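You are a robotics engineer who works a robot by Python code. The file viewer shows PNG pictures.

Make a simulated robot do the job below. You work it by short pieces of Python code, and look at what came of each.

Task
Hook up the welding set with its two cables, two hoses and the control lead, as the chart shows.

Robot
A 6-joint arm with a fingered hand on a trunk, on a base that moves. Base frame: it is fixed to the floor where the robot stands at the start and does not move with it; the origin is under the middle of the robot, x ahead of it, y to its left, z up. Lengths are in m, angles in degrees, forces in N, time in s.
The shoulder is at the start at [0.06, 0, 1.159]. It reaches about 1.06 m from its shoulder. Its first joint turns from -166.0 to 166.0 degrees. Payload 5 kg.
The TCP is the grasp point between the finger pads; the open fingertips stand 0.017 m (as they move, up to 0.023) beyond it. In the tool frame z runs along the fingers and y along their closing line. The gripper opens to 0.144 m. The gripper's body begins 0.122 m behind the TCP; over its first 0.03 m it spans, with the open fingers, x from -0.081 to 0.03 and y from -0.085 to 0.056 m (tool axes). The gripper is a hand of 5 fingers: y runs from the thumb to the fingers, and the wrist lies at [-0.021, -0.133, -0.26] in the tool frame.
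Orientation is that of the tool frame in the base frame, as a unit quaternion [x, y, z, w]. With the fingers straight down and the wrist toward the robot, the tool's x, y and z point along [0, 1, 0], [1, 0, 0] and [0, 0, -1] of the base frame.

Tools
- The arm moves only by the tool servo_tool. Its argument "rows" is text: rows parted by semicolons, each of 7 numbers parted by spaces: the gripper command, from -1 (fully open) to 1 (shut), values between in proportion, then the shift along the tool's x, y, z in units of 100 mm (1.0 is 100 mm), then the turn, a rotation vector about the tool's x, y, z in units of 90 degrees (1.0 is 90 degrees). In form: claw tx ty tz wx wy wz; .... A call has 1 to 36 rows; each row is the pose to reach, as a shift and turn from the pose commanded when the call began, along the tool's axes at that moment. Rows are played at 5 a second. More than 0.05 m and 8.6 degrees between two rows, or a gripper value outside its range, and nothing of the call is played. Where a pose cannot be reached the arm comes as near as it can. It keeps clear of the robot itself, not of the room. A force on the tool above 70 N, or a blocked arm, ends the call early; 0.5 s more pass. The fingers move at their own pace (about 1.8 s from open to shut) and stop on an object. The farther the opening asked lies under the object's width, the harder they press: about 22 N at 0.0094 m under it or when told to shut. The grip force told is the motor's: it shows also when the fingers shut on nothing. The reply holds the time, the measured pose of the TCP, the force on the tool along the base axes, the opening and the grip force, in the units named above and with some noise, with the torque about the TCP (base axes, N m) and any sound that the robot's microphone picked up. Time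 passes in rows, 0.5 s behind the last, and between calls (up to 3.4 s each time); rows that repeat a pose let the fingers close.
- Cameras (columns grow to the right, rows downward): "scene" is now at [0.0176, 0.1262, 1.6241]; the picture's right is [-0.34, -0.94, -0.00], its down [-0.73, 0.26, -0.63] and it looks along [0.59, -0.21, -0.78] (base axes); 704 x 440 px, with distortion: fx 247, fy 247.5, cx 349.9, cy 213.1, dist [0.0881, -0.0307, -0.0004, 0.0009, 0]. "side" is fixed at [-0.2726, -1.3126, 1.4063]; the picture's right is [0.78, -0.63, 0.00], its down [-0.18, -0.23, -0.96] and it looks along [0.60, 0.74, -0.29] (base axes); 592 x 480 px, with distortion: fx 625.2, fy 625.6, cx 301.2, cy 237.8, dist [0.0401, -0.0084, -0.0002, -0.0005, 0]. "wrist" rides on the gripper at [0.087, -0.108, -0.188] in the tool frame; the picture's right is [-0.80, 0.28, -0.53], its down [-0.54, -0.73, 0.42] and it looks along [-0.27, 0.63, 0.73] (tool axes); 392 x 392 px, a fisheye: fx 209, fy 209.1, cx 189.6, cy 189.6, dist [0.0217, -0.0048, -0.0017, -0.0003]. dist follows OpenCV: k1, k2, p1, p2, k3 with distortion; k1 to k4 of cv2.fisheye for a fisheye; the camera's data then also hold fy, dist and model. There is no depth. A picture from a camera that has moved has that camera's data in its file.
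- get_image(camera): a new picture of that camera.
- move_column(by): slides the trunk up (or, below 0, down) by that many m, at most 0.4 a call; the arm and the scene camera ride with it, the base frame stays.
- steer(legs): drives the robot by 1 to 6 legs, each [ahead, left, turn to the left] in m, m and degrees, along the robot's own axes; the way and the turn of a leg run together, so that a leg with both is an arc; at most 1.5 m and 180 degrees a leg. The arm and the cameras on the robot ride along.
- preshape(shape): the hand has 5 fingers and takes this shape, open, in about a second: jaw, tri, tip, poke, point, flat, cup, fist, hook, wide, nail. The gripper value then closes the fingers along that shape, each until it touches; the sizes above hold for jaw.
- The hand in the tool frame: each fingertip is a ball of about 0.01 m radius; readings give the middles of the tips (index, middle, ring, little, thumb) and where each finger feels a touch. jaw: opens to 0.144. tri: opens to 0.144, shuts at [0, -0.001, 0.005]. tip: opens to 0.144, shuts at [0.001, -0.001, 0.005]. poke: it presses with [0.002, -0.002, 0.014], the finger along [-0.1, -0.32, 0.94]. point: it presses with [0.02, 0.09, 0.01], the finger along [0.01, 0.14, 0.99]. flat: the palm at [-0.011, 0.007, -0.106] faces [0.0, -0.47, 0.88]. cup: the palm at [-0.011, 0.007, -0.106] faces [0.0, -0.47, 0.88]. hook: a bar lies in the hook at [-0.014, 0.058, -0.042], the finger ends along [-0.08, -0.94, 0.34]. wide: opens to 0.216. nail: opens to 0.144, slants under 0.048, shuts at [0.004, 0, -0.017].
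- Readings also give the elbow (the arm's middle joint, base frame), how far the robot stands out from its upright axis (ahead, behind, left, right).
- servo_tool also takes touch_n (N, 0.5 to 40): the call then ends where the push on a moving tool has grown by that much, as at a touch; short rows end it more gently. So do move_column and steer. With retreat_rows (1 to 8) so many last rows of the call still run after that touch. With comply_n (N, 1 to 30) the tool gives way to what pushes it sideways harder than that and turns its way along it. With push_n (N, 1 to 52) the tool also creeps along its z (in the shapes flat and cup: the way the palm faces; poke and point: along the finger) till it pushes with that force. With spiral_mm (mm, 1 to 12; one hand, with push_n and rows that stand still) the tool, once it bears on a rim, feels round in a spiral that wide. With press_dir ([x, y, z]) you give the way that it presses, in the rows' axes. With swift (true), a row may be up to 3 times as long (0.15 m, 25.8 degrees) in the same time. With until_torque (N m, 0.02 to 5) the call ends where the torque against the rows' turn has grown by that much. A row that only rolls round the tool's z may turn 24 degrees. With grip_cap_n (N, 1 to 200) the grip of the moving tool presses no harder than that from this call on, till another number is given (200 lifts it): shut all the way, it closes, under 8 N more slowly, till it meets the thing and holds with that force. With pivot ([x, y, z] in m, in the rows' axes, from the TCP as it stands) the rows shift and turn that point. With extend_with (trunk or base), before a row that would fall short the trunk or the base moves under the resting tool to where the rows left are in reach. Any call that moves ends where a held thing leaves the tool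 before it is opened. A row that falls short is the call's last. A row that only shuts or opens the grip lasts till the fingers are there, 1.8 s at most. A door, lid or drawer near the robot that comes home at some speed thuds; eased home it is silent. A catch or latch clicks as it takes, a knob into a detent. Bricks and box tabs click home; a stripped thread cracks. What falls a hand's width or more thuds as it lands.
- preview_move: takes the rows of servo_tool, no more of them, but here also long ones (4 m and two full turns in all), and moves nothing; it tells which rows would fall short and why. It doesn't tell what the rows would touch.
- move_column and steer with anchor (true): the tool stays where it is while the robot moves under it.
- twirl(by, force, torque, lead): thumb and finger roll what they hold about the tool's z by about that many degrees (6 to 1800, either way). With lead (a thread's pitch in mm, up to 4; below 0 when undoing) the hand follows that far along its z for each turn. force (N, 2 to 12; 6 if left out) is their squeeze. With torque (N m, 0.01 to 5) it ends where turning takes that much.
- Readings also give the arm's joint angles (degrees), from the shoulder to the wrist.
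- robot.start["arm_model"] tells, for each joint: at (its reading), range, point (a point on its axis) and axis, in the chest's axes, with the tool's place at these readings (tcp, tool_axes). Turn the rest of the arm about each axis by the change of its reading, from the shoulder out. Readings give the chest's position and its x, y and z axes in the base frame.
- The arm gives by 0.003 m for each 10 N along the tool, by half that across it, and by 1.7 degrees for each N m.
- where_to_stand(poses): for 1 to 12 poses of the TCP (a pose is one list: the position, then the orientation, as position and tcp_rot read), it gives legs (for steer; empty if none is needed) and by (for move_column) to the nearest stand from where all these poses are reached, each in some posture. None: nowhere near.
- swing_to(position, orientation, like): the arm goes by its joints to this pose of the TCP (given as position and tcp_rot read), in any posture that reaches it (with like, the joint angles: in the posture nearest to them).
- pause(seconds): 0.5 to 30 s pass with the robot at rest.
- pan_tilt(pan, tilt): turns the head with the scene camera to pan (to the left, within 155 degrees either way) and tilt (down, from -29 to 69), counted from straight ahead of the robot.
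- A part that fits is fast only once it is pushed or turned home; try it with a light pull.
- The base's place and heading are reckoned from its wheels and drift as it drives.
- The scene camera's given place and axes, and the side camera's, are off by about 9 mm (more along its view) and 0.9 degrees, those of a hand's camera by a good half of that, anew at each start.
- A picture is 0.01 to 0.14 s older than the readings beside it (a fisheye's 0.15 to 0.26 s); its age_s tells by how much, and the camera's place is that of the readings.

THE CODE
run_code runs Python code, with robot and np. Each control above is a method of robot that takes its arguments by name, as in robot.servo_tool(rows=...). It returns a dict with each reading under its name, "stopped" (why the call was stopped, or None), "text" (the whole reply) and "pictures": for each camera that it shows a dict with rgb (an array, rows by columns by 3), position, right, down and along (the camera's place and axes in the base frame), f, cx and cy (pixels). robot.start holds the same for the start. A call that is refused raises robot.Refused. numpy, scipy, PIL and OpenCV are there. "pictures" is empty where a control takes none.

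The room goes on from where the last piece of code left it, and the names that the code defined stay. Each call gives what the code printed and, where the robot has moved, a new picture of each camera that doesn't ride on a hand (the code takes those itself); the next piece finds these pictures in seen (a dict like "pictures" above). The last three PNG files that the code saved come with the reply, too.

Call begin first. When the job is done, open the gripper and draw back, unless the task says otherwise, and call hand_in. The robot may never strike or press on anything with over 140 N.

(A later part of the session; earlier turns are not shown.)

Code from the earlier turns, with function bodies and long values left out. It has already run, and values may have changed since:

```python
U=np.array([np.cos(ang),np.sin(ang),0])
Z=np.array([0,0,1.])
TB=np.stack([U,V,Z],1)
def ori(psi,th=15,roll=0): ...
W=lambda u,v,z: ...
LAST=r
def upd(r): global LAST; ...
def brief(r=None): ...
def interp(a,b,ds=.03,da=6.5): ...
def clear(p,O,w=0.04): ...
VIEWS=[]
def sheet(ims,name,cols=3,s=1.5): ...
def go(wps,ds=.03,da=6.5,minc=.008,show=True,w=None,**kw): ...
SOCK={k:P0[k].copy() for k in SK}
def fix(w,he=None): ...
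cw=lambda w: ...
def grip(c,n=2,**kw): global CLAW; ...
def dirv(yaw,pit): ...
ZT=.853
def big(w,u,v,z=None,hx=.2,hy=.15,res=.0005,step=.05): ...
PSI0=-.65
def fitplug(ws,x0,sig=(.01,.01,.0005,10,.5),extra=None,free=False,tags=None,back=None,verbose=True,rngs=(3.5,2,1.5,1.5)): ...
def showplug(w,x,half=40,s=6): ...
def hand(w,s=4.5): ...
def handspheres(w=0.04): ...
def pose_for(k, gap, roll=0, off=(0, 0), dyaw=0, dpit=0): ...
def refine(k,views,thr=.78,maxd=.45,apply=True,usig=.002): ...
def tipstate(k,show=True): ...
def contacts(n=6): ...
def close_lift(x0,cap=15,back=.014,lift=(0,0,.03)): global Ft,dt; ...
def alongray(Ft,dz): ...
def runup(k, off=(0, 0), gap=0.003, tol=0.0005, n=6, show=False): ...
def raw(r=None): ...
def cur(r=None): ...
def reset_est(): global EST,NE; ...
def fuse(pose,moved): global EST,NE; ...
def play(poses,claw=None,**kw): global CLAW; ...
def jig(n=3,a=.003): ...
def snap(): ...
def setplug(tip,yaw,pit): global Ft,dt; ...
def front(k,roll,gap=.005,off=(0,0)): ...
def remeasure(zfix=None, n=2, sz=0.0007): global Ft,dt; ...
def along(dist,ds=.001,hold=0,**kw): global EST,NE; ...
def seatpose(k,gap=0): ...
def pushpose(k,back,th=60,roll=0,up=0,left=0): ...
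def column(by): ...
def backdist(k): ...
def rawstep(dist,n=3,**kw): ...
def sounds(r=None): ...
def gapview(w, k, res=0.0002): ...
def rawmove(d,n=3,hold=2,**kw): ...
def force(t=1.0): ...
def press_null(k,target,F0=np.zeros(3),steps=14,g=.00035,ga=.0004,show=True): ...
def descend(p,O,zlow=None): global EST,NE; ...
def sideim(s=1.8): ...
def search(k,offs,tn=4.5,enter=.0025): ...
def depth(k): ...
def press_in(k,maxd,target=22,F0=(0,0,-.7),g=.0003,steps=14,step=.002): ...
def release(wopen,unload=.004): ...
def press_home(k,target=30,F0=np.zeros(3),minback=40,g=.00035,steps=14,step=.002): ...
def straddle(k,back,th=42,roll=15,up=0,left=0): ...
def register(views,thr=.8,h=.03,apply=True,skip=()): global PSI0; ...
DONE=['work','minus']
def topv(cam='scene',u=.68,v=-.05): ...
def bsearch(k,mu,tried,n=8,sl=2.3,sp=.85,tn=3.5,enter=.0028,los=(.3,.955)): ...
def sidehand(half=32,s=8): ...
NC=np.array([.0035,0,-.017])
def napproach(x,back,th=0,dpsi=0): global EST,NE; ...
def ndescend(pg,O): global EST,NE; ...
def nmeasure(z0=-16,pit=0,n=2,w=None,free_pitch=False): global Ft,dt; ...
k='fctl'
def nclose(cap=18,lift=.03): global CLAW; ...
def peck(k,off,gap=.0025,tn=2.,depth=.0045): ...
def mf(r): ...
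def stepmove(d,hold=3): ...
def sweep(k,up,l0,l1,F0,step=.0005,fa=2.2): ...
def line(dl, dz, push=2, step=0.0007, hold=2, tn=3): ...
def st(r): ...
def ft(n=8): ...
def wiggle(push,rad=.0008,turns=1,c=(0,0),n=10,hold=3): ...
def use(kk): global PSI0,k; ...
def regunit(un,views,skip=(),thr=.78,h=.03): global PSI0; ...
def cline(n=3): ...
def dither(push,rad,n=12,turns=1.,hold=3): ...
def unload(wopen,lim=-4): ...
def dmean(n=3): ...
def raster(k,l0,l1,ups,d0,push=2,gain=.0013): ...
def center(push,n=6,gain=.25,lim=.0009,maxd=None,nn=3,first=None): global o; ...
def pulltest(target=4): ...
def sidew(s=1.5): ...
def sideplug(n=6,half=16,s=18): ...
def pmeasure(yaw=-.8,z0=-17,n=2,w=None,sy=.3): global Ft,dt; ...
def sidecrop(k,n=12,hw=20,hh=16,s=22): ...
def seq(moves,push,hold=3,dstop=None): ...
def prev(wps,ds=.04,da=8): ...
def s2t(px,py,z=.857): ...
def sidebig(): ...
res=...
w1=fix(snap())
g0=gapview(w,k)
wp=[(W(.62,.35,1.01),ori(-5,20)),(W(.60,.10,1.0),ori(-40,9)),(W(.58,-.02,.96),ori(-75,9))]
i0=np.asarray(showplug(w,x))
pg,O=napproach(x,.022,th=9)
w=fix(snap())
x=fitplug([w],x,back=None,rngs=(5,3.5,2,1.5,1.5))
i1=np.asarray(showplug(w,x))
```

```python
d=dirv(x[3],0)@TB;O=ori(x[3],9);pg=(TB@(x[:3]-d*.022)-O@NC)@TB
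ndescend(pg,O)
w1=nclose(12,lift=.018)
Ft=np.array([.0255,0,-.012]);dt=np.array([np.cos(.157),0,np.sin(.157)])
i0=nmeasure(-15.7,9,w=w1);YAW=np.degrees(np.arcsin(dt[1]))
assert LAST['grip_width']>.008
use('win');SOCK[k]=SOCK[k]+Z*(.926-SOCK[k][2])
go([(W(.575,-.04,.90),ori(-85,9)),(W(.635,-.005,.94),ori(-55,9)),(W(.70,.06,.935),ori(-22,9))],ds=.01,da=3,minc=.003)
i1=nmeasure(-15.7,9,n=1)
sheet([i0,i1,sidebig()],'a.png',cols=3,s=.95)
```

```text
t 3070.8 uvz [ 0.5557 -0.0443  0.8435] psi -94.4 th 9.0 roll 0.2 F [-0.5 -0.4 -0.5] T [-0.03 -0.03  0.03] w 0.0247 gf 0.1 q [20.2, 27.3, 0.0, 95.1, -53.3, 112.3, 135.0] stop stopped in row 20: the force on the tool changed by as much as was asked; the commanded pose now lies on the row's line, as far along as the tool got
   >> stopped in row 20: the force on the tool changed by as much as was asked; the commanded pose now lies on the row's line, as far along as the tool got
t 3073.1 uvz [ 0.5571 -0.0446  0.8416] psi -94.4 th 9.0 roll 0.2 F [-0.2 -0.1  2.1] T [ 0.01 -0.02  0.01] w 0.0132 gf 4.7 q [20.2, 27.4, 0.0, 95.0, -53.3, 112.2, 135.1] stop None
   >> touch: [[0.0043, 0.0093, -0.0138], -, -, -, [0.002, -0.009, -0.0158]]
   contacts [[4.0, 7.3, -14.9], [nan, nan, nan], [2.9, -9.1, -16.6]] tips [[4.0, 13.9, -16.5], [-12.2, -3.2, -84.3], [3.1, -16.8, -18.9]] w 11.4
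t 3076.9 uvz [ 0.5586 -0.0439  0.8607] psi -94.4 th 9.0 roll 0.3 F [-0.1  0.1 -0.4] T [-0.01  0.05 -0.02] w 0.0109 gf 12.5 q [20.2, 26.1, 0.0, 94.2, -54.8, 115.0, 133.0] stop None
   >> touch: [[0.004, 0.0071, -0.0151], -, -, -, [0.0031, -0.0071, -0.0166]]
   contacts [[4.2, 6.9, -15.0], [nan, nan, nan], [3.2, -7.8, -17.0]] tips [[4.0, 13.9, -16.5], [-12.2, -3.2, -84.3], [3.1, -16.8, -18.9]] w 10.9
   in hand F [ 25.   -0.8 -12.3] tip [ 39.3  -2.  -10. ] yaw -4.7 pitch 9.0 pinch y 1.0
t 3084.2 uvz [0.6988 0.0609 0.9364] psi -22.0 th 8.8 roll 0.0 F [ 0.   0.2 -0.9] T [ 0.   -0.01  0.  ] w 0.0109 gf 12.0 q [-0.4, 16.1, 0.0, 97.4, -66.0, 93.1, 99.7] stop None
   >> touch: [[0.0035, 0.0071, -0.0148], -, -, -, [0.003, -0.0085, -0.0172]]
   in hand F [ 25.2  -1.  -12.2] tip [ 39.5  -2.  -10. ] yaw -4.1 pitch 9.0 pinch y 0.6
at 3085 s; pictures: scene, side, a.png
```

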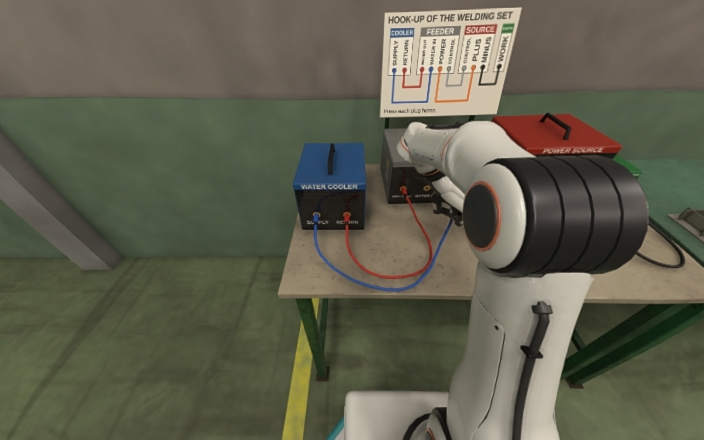

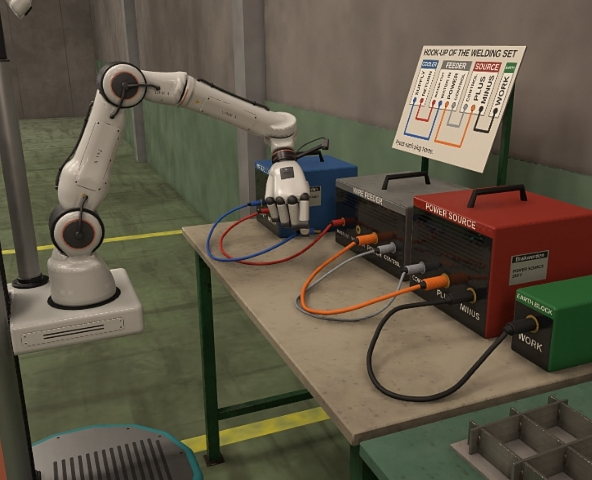

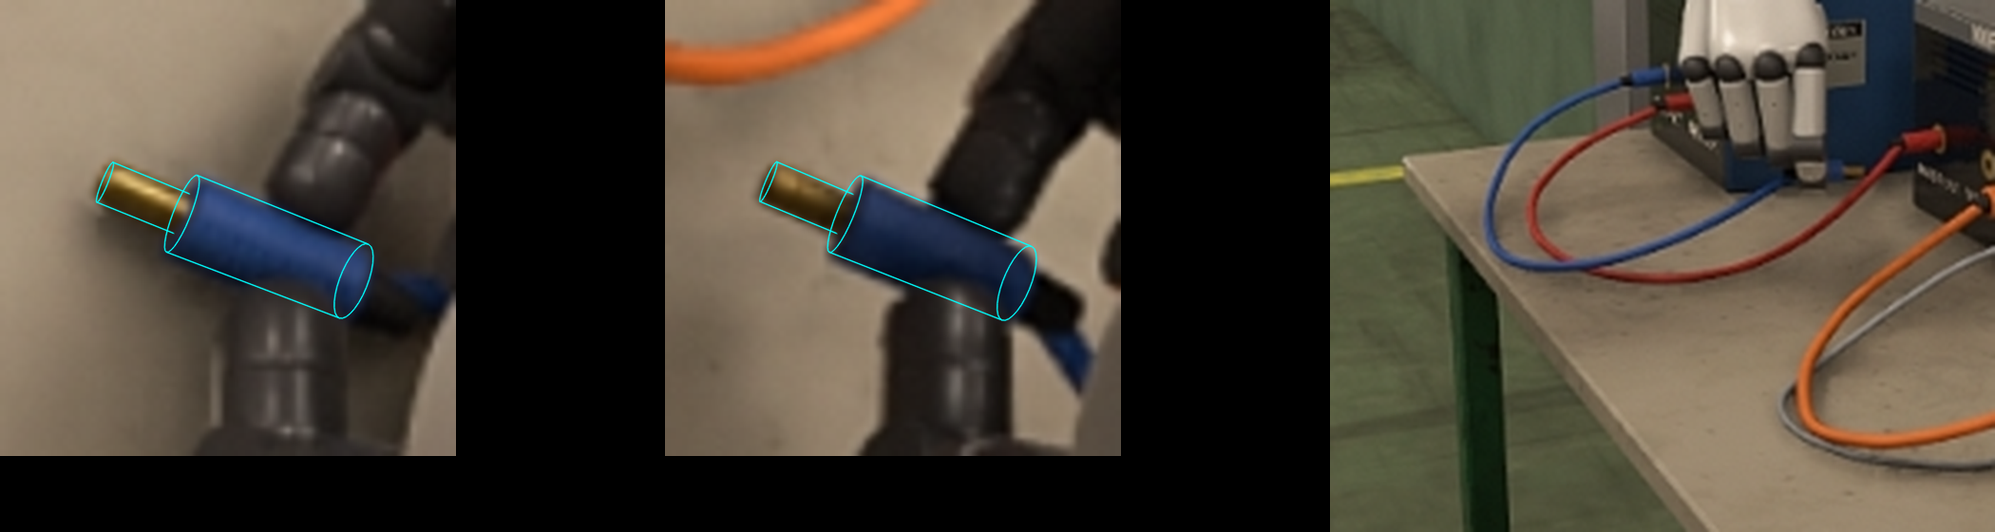

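```python
setplug((39.3,-2.5,-10.),-2,9)
roll=0
for r_ in (-10,0,10): print(r_,[clear(*pose_for(k,g,r_,dpit=2),.02)[0] for g in (.1,.01,0,-.011)])
go([pose_for(k,.10,roll)],ds=.01,da=3,minc=.003);jig(1)
v1=fix(snap());n1=len(VIEWS)-1
i1=nmeasure(-15.9,9,w=v1)
a,b=sideplug(half=22,s=14)
go([pose_for(k,.075,roll)],ds=.01,da=3,minc=.003,show=False);jig(1)
v2=fix(snap());n2=len(VIEWS)-1
i2=nmeasure(-15.9,9,w=v2)
refine(k,[n1,n2],zsig=.0005,apply=False)
sheet([i1,i2,a],'a.png',cols=3,s=1);contacts(1)
```

```text
-10 [(0.0643, 'cool', 18), (0.0185, 'feed', 17), (0.012, 'feed', 0), (0.001, 'feed', 0)]
0 [(0.078, 'feed', 17), (0.022, 'feed', 0), (0.012, 'feed', 0), (0.001, 'feed', 0)]
10 [(0.0863, 'feed', 17), (0.0219, 'feed', 0), (0.0119, 'feed', 0), (0.0009, 'feed', 0)]
t 3086.6 uvz [0.7336 0.0908 0.9083] psi -0.8 th 8.8 roll 0.0 F [ 0.2  0.9 -0.5] T [0.04 0.03 0.02] w 0.0109 gf 12.1 q [-2.3, 14.9, 0.0, 103.0, -63.7, 74.5, 95.5] stop None
   >> touch: [[0.0044, 0.008, -0.0153], -, -, -, [0.0027, -0.0088, -0.0166]]
   in hand F [ 25.4  -1.2 -12.4] tip [ 39.7  -1.9 -10.2] yaw -3.0 pitch 9.0 pinch y -0.0
   in hand F [ 25.3  -1.2 -12.4] tip [ 39.6  -1.8 -10.2] yaw -2.5 pitch 9.0 pinch y -0.2
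refine win [353, 354] shift [-0.8  1.  -0.1] sd [0.4 0.5 0.5] res [-0.3 -0.3  0.2  0.2]
    [0.8688 0.0939 0.926 ]
   contacts [[3.9, 7.3, -15.4], [nan, nan, nan], [2.9, -7.5, -16.7]] tips [[4.0, 13.9, -16.5], [-12.2, -3.2, -84.3], [3.1, -16.8, -18.9]] w 10.9
at 3091 s; pictures: scene, side, a.png
```

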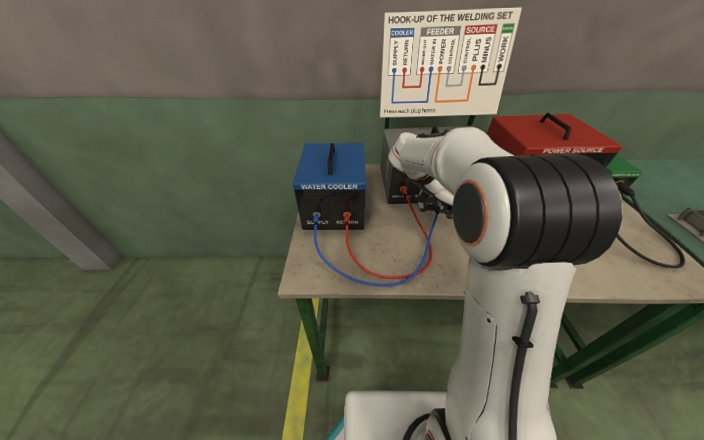

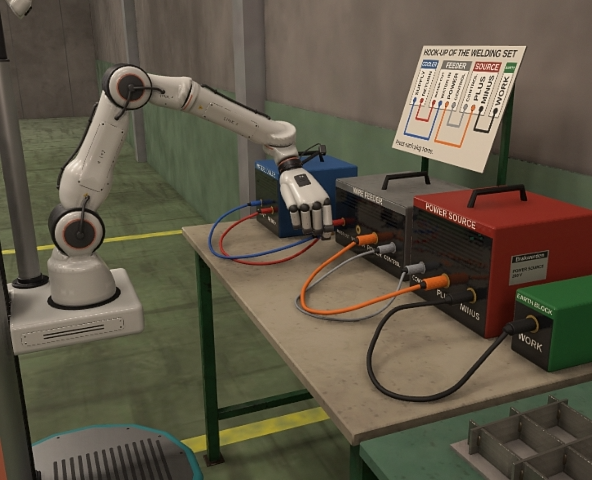

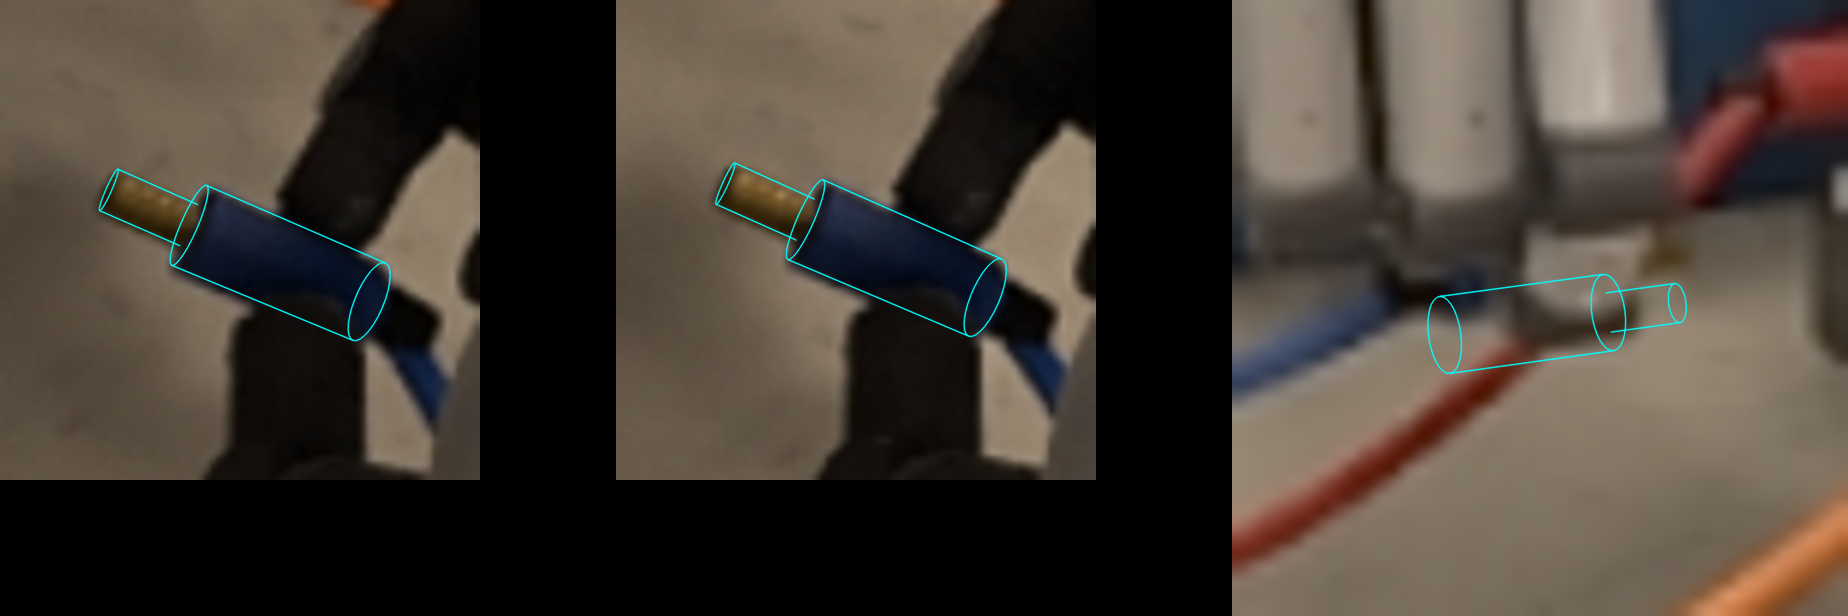

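```python
refine(k,[n1,n2],zsig=.0005,apply=True)
nmeasure(-15.9,8,w=v2)
roll=5;DP=1
go([pose_for(k,.035,roll,(.0003,0),dpit=DP),pose_for(k,.009,roll,(.0003,0),dpit=DP)],ds=.008,da=3,show=False,minc=.003);jig(1)
play(interp(cur(),pose_for(k,.005,roll,(.0003,0.0003),dpit=DP),ds=.002));jig(1);tipstate(k);brief()
a0=sidecrop(k)
F0,T0=ft(2);print(F0,T0)
d_,stp=peck(k,(.0003,.0003),depth=.006)
contacts(1)
sheet([a0,sidecrop(k)],'a.png',cols=2,s=1)
```

```text
refine win [353, 354] shift [-0.8  1.  -0.1] sd [0.4 0.5 0.5] res [-0.3 -0.3  0.2  0.2]
    [0.868  0.0948 0.9259]
   in hand F [ 25.4  -1.4 -12.8] tip [ 39.8  -2.1 -10.8] yaw -3.0 pitch 8.0 pinch y -0.2
   tip depth -5.2 left -0.5 up 0.3 mm  yaw -0.0 pitch 1.0
t 3095.2 uvz [0.825  0.0927 0.9092] psi -2.1 th 8.7 roll 5.0 F [-0.6  0.  -0.4] T [ 0.02 -0.01 -0.02] w 0.0108 gf 12.1 q [-0.3, 28.6, 0.0, 81.7, -58.0, 79.1, 86.0] stop None
   >> touch: [[0.0039, 0.0062, -0.0148], -, -, -, [0.0045, -0.008, -0.0165]]
[-0.0098 -0.305  -0.4   ] [0.0096 0.0028 0.03  ]
peck [0.3 0.3] -> depth 3.8 (left 0.2 up 0.3) F [-1.2 -0.5 -0. ] it 1 stop w 0.0104 []
   contacts [[5.4, 7.4, -15.8], [nan, nan, nan], [4.2, -9.0, -16.6]] tips [[5.2, 13.5, -15.7], [-12.2, -3.2, -84.3], [4.6, -16.5, -18.6]] w 10.4
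at 3106 s; pictures: scene, side, a.png
```

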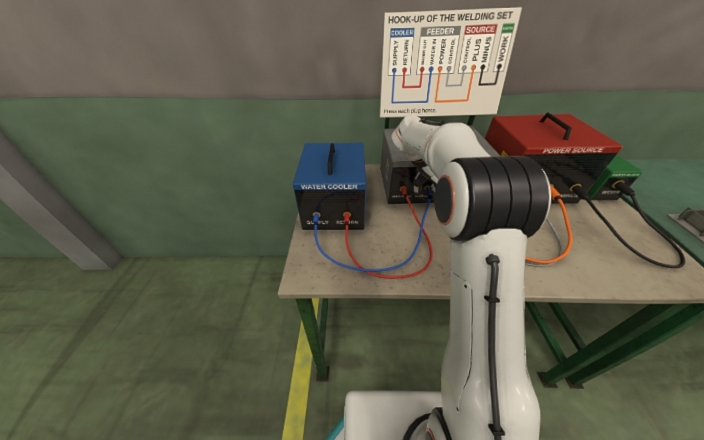

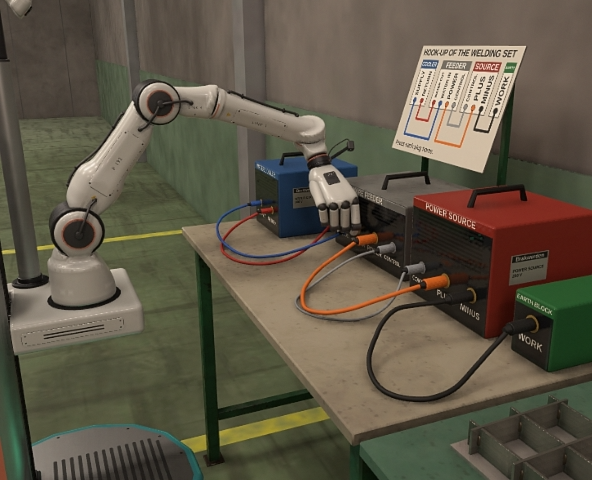

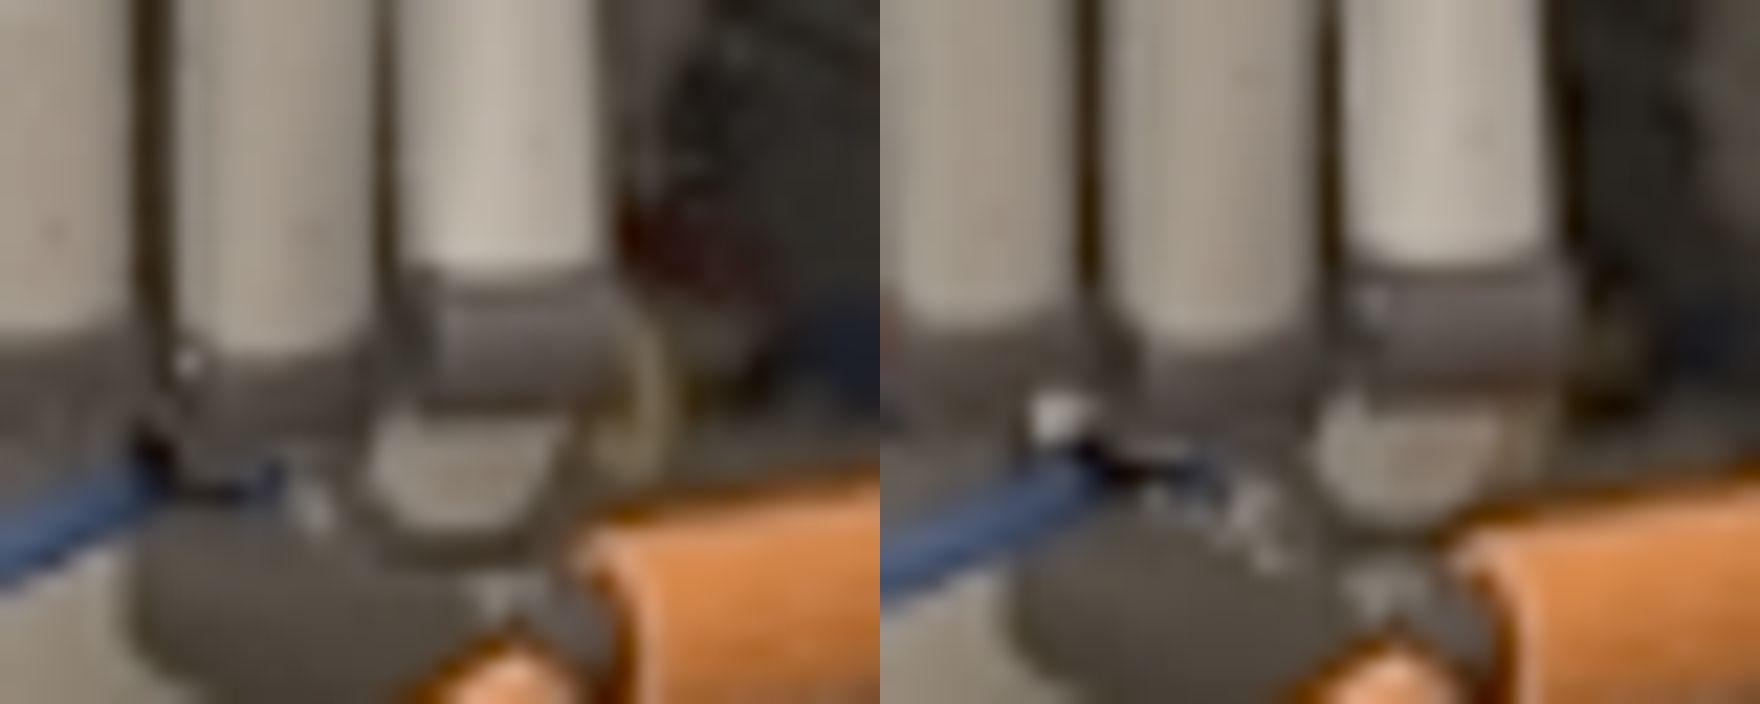

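```python
seq([(0,1.0)],3,hold=4)
seq([(0,0)],6,hold=6)
seq([(0,0)],8,hold=6)
if depth(k)<.009: seq([(0,0)],9,hold=6)
C=contacts(3);Ps=[]
for i in range(3):
    r=upd(robot.pause(seconds=.5));p,O=raw();Ps.append(p+O@((C[0]+C[2])/2000))
pa=np.mean(Ps,0);nn=dirv(PSI0,0);ax=pa+nn*((SOCK[k]-pa)@nn)
print('axis',ax@TB,'sock',SOCK[k]@TB,clear(*raw(),.02));brief()
sheet([sidecrop(k)],'a.png',cols=2,s=1)
```

```text
(0, 1.0)  tip [4.4 0.7 0.3] F [-2.8 -1.  -0.3] T [ 0.02 -0.02 -0.02] w 0.0104  []
(0, 0)  tip [5.5 0.7 1.2] F [-4.3 -0.8 -0.4] T [ 0.01 -0.07 -0.03] w 0.0104  []
(0, 0)  tip [ 5.9 -0.6  1.2] F [-6.1 -0.9 -0.2] T [-0.04 -0.12 -0.04] w 0.0103  []
(0, 0)  tip [9.7 1.2 2. ] F [-5.7 -0.7  0.3] T [ 0.02 -0.16  0.  ] w 0.0098  []
   contacts [[5.1, 7.2, -13.6], [nan, nan, nan], [2.6, -9.3, -16.3]] tips [[5.2, 13.5, -15.7], [-12.2, -3.2, -84.3], [3.3, -17.0, -17.3]] w 9.8
axis [0.8679 0.0969 0.9265] sock [0.868  0.0948 0.9259] ((0.0045, 'feed', 0), 0.0399)
t 3115.3 uvz [0.84   0.0965 0.9111] psi -2.1 th 8.8 roll 5.0 F [-6.5 -0.7  0.4] T [ 0.   -0.12  0.01] w 0.0098 gf 12.3 q [-0.5, 31.1, 0.0, 77.8, -58.2, 80.5, 84.8] stop None
   >> touch: [[0.0051, 0.0071, -0.0136], -, -, -, [0.0033, -0.0092, -0.0161]]
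at 3115 s; pictures: scene, side, a.png
```

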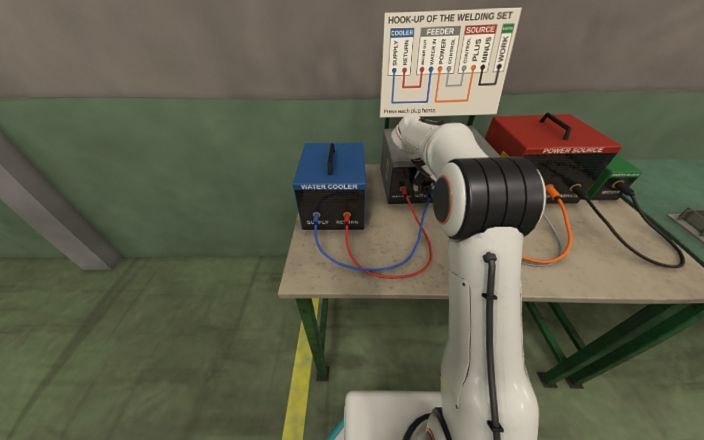

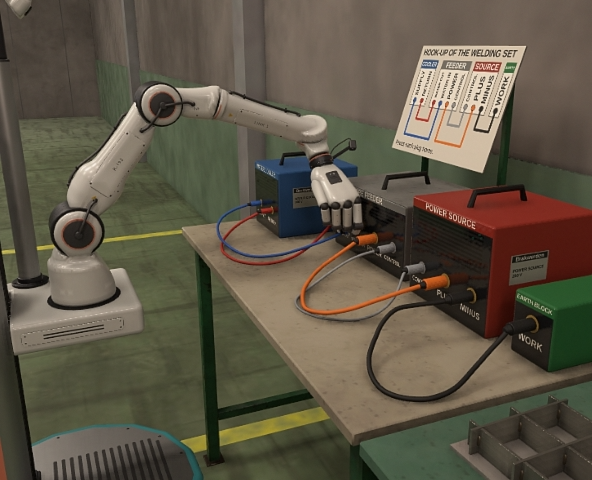

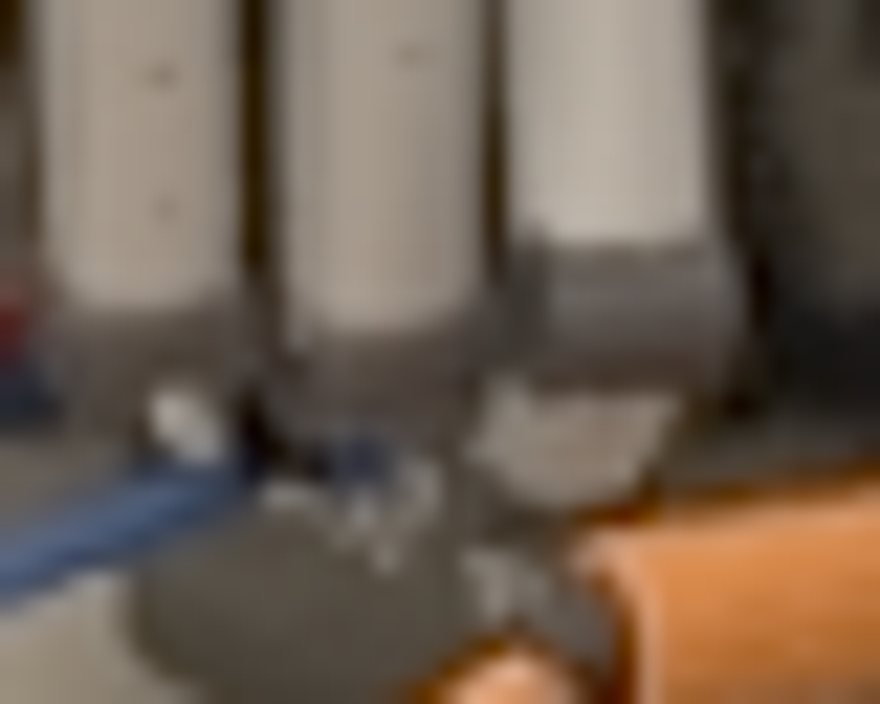

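```python
seq([(-.3,0)],10,hold=5)
unload(.028)
go([(cur()[0]-U*.04+Z*.01,ori(0,30,0))],ds=.015,da=5);jig(1)
SOCK[k]=W(.868,.0955,.926)
w=fix(snap());g0=gapview(w,k)
upd(robot.preshape(shape='tip'));grip(cw(.028),3,grip_cap_n=16)
print(clear(*pushpose(k,.052,38,12,-.001),.028))
straddle(k,.050,th=38,roll=12,up=-.0005)
F0,T0=ft(6);w0=fix(snap())
sheet([g0,np.asarray(hand(w0)),sidecrop(k,s=16)],'a.png',cols=3,s=1);print(F0,T0)
```

```text
(-0.3, 0)  tip [11.   0.5  2.2] F [-7.8 -0.7  0.8] T [ 0.03 -0.11  0.  ] w 0.0099  []
t 3123.0 uvz [0.8129 0.0923 0.9595] psi -2.1 th 8.7 roll 4.9 F [ 0.  -0.1  0.4] T [0.02 0.01 0.04] w 0.0268 gf 0.0 q [0.0, 24.7, 0.0, 80.4, -58.8, 84.2, 80.7] stop None
t 3124.5 uvz [0.7726 0.0928 0.9677] psi -0.0 th 30.0 roll 0.1 F [ 0.1 -0.5  0.5] T [-0.    0.01 -0.03] w 0.0268 gf 0.0 q [-2.7, 6.1, 0.0, 110.8, -69.3, 58.0, 118.9] stop None
camera ahead of panel by -0.109, dist 0.287
((0.0311, 'feed', 0), 0.0479)
t 3139.0 uvz [0.8164 0.092  0.9273] psi -7.9 th 37.4 roll 12.1 F [-0.6 -0.3  0.8] T [ 0.02  0.03 -0.01] w 0.0252 gf 0.0 q [3.2, 10.7, 0.0, 111.5, -59.9, 37.8, 129.7] stop None
[ 0.2052 -0.0546 -0.125 ] [ 0.0021 -0.0011 -0.005 ]
at 3143 s; pictures: scene, side, a.png
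```

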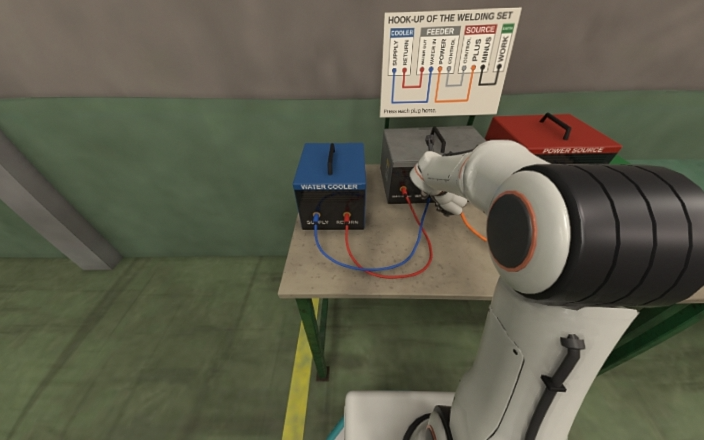

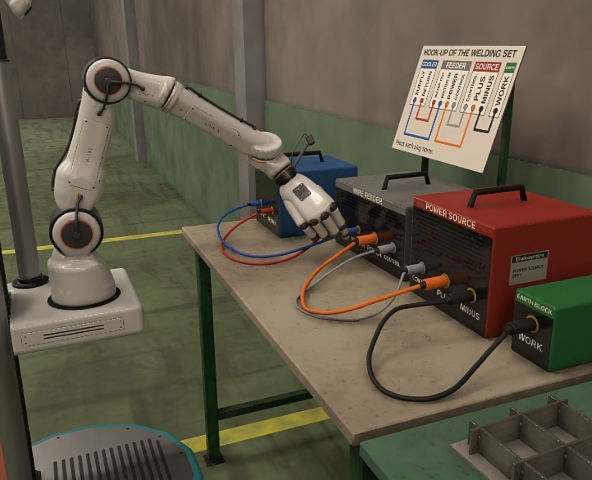

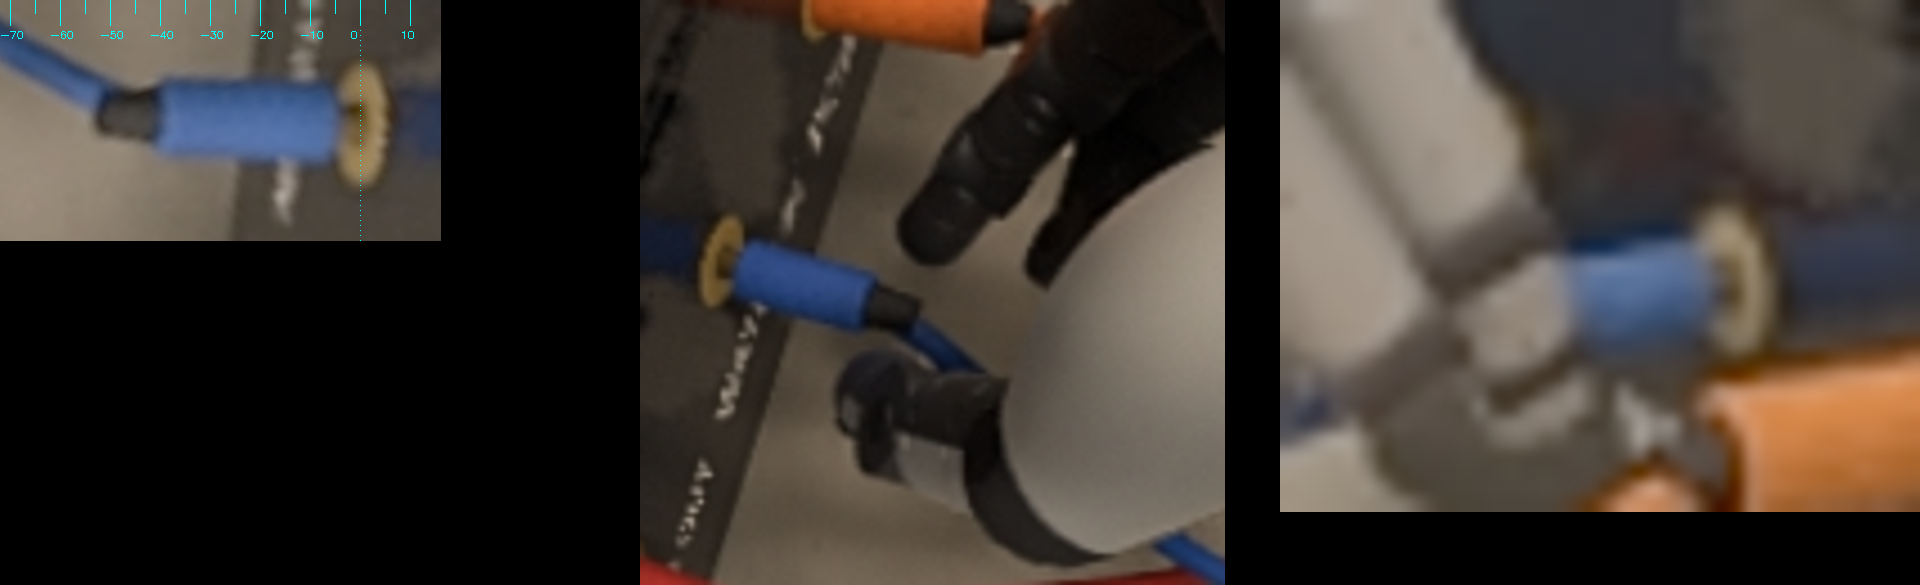

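```python
grip(1,3,grip_cap_n=18);reset_est();brief()
o=np.zeros(2);res=None
for push,n in ((5,3),(10,3),(14,2)):
    res=center(push,n=n,gain=.15,lim=.0007,maxd=-.041)
    if res: break
print(res);brief()
w1=fix(snap())
sheet([np.asarray(hand(w1)),sidecrop(k,s=16)],'a.png',cols=3,s=1)
```

```text
t 3144.5 uvz [0.816  0.092  0.9279] psi -7.9 th 37.4 roll 12.1 F [-0.2 -0.4  0.6] T [ 0.01 -0.01 -0.02] w 0.0001 gf 8.1 q [3.1, 10.6, 0.0, 111.5, -59.9, 37.9, 129.7] stop None
5 [-0. -0.] []  tcp-S [-51.9  -3.2   2. ] F [-5.3 -0.7  1. ] line at socket: left -1.0 up -9.9 touch [[7.0, 6.0, 13.0]] []
5 [0.2 0.7] []  tcp-S [-52.8  -3.6   3.5] F [-5.8 -1.1  0.9] line at socket: left 3.6 up -8.6 touch [[7.0, 5.0, 12.0], [8.0, -8.0, 13.0]] []
5 [-0.5  0.7] []  tcp-S [-52.9  -4.1   3.8] F [-5.3 -0.3  0.6] line at socket: left -2.2 up -10.9 touch [[8.0, 4.0, 12.0], [8.0, -8.0, 12.0]] []
10 [0.3 0.7] []  tcp-S [-52.1  -4.7   3.8] F [-10.4  -0.3   0.8] line at socket: left -0.9 up -3.9 touch [[7.0, 4.0, 12.0], [6.0, -8.0, 11.0]] []
10 [0.1 0.6] []  tcp-S [-52.   -4.1   4.1] F [-10.2  -1.1   0.9] line at socket: left 2.1 up -5.6 touch [[7.0, 4.0, 12.0], [7.0, -8.0, 12.0]] []
10 [-0.3  0.7] []  tcp-S [-50.3  -4.    5.4] F [-10.   -0.3   0.1] line at socket: left -2.0 up -1.1 touch [[6.0, 4.0, 12.0], [7.0, -8.0, 12.0]] []
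14 [0.3 0.2] []  tcp-S [-50.   -3.5   5.5] F [-14.8  -1.5   0.5] line at socket: left 2.8 up -0.8 touch [[5.0, 4.0, 12.0], [6.0, -8.0, 12.0]] []
14 [-0.4  0.1] []  tcp-S [-49.5  -4.5   4.7] F [-13.4  -0.7   0.2] line at socket: left -0.7 up -0.8 touch [[6.0, 4.0, 12.0], [6.0, -8.0, 12.0]] []
None
t 3170.8 uvz [0.8185 0.091  0.9307] psi -8.1 th 36.9 roll 12.2 F [-13.1  -1.    0.2] T [0.04 0.1  0.02] w 0.0001 gf 18.2 q [3.2, 11.1, 0.0, 110.2, -58.8, 38.8, 127.9] stop None
   >> touch: [[0.0061, 0.004, 0.0122], -, -, -, [0.0057, -0.0082, 0.012]]
at 3171 s; pictures: scene, side, a.png
```

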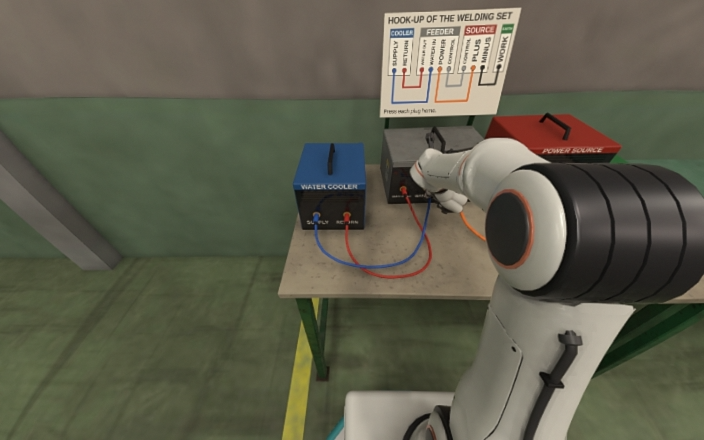

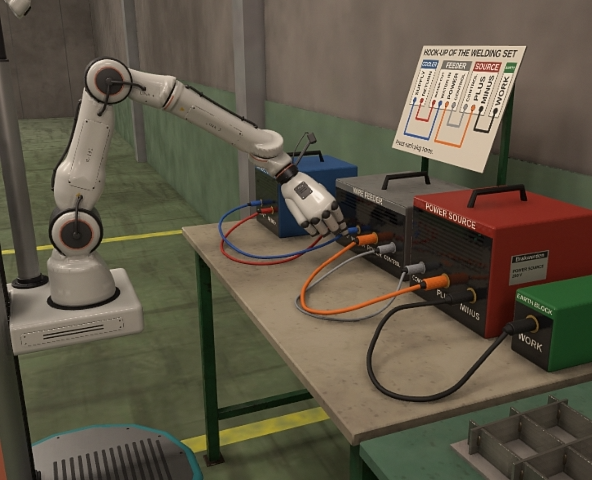

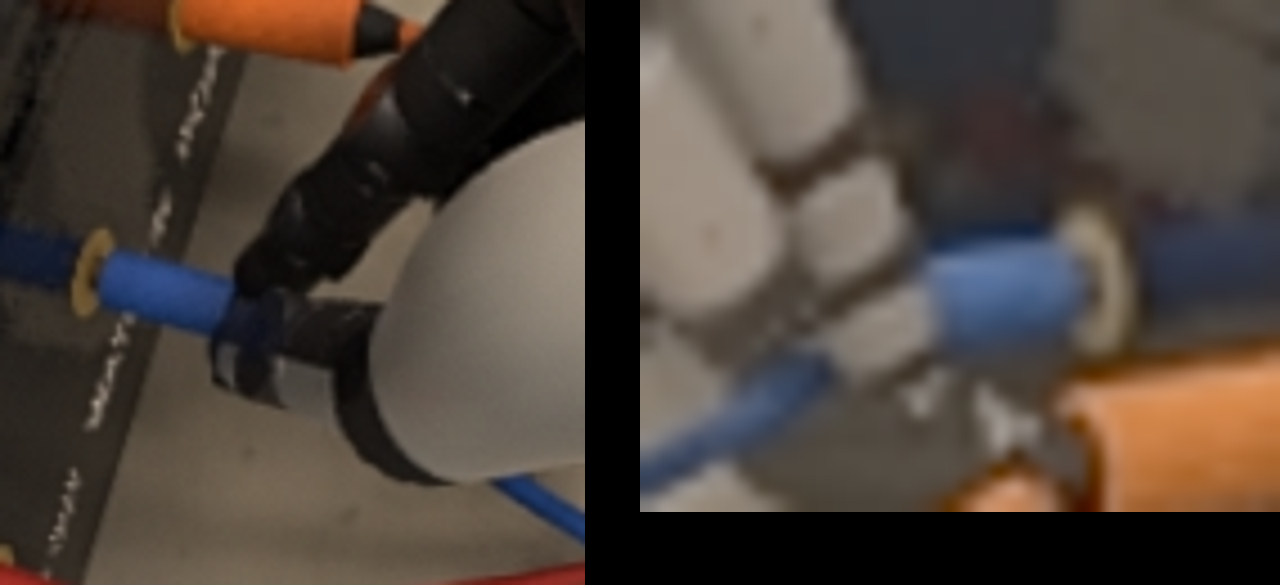

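```python
res=None
for push,n in ((17,2),(19,2),(21,2)):
    res=center(push,n=n,gain=.15,lim=.0005,maxd=-.042)
    if res: break
print(res);brief()
w1=fix(snap())
sheet([np.asarray(hand(w1)),sidecrop(k,s=16)],'a.png',cols=3,s=1)
```

```text
17 [0.1 0.1] []  tcp-S [-49.1  -4.2   5.3] F [-15.1  -0.9   0.6] line at socket: left -2.1 up -2.2 touch [[5.0, 5.0, 12.0], [4.0, -8.0, 12.0]] []
17 [0.3 0.3] []  tcp-S [-48.7  -4.3   5.5] F [-17.3  -1.2   0.5] line at socket: left -0.7 up -0.3 touch [[5.0, 5.0, 12.0], [5.0, -8.0, 12.0]] []
19 [0.1 0. ] []  tcp-S [-47.8  -5.4   6.2] F [-18.1  -1.2   0.8] line at socket: left -1.8 up -0.3 touch [[5.0, 5.0, 12.0], [4.0, -8.0, 12.0]] []
19 [0.3 0. ] []  tcp-S [-44.7  -4.4   6.7] F [-15.8  -1.7   1.5] line at socket: left 1.1 up -2.4 touch [[4.0, 5.0, 12.0], [4.0, -8.0, 12.0]] []
21 [-0.2  0.4] ['heard: snap']  tcp-S [-42.7  -5.4   7. ] F [-19.7  -3.    2.9] line at socket: left 0.2 up -4.8 touch [[4.0, 4.0, 11.0], [3.0, -8.0, 13.0]] []
snap
t 3187.4 uvz [0.8253 0.0901 0.933 ] psi -8.3 th 36.8 roll 12.2 F [-19.2  -2.8   3. ] T [ 0.02  0.16 -0.01] w 0.0001 gf 4.8 q [3.0, 12.3, 0.0, 108.4, -58.4, 39.7, 127.0] stop None
   >> touch: [[0.0039, 0.0045, 0.0114], -, -, -, [0.0027, -0.0078, 0.0127]]
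at 3188 s; pictures: scene, side, a.png
```

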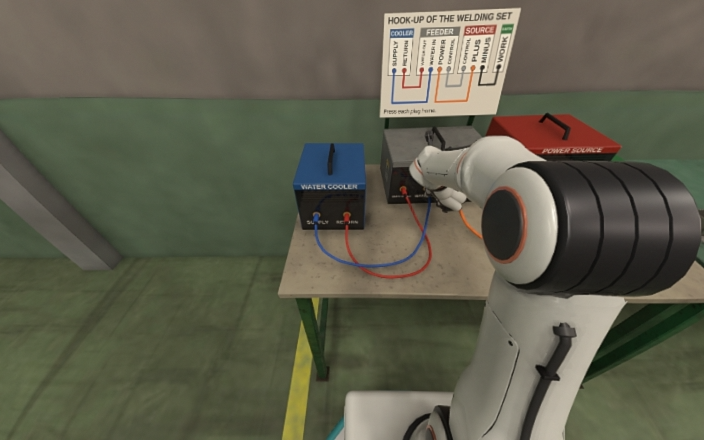

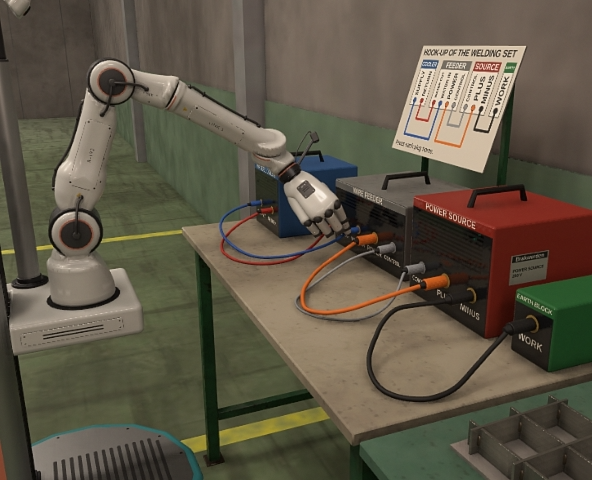

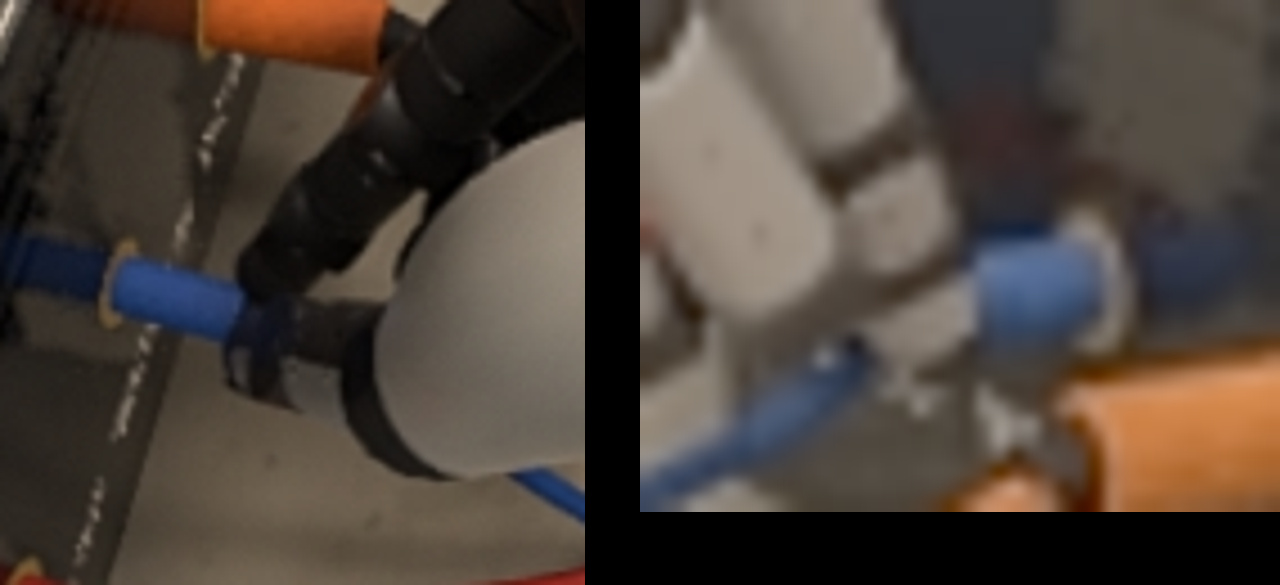

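```python
unload(.03)
go([(W(.77,.095,.985),ori(0,30,0))],ds=.015,da=5);jig(1)
w=fix(snap());g0=gapview(w,k);DONE.append('win')
print({kk:np.round(SOCK[kk]@TB,3).tolist() for kk in SOCK})
sheet([g0,w['rgb']],'a.png',cols=2,s=2)
```

```text
t 3197.5 uvz [0.7732 0.0841 0.971 ] psi -7.6 th 37.0 roll 12.1 F [-0.6  0.3  0.6] T [-0.06  0.04  0.  ] w 0.0302 gf 0.1 q [4.6, 1.6, 0.0, 115.8, -54.7, 40.5, 120.8] stop None
t 3198.5 uvz [0.7712 0.0956 0.9853] psi -0.0 th 30.1 roll -0.0 F [-0.1  0.3  0.7] T [-0.03  0.   -0.02] w 0.0303 gf 0.0 q [-3.2, 5.0, 0.0, 109.9, -68.9, 60.0, 116.7] stop None
camera ahead of panel by -0.112, dist 0.304
{'supply': [0.73, 0.486, 0.926], 'return': [0.73, 0.387, 0.926], 'wout': [0.866, 0.18, 0.926], 'win': [0.868, 0.096, 0.926], 'power': [0.872, 0.007, 0.925], 'fctl': [0.872, -0.078, 0.924], 'sctl': [0.86, -0.23, 0.927], 'plus': [0.858, -0.317, 0.927], 'minus': [0.857, -0.403, 0.925], 'work': [0.875, -0.553, 0.924]}
at 3200 s; pictures: scene, side, a.png
```

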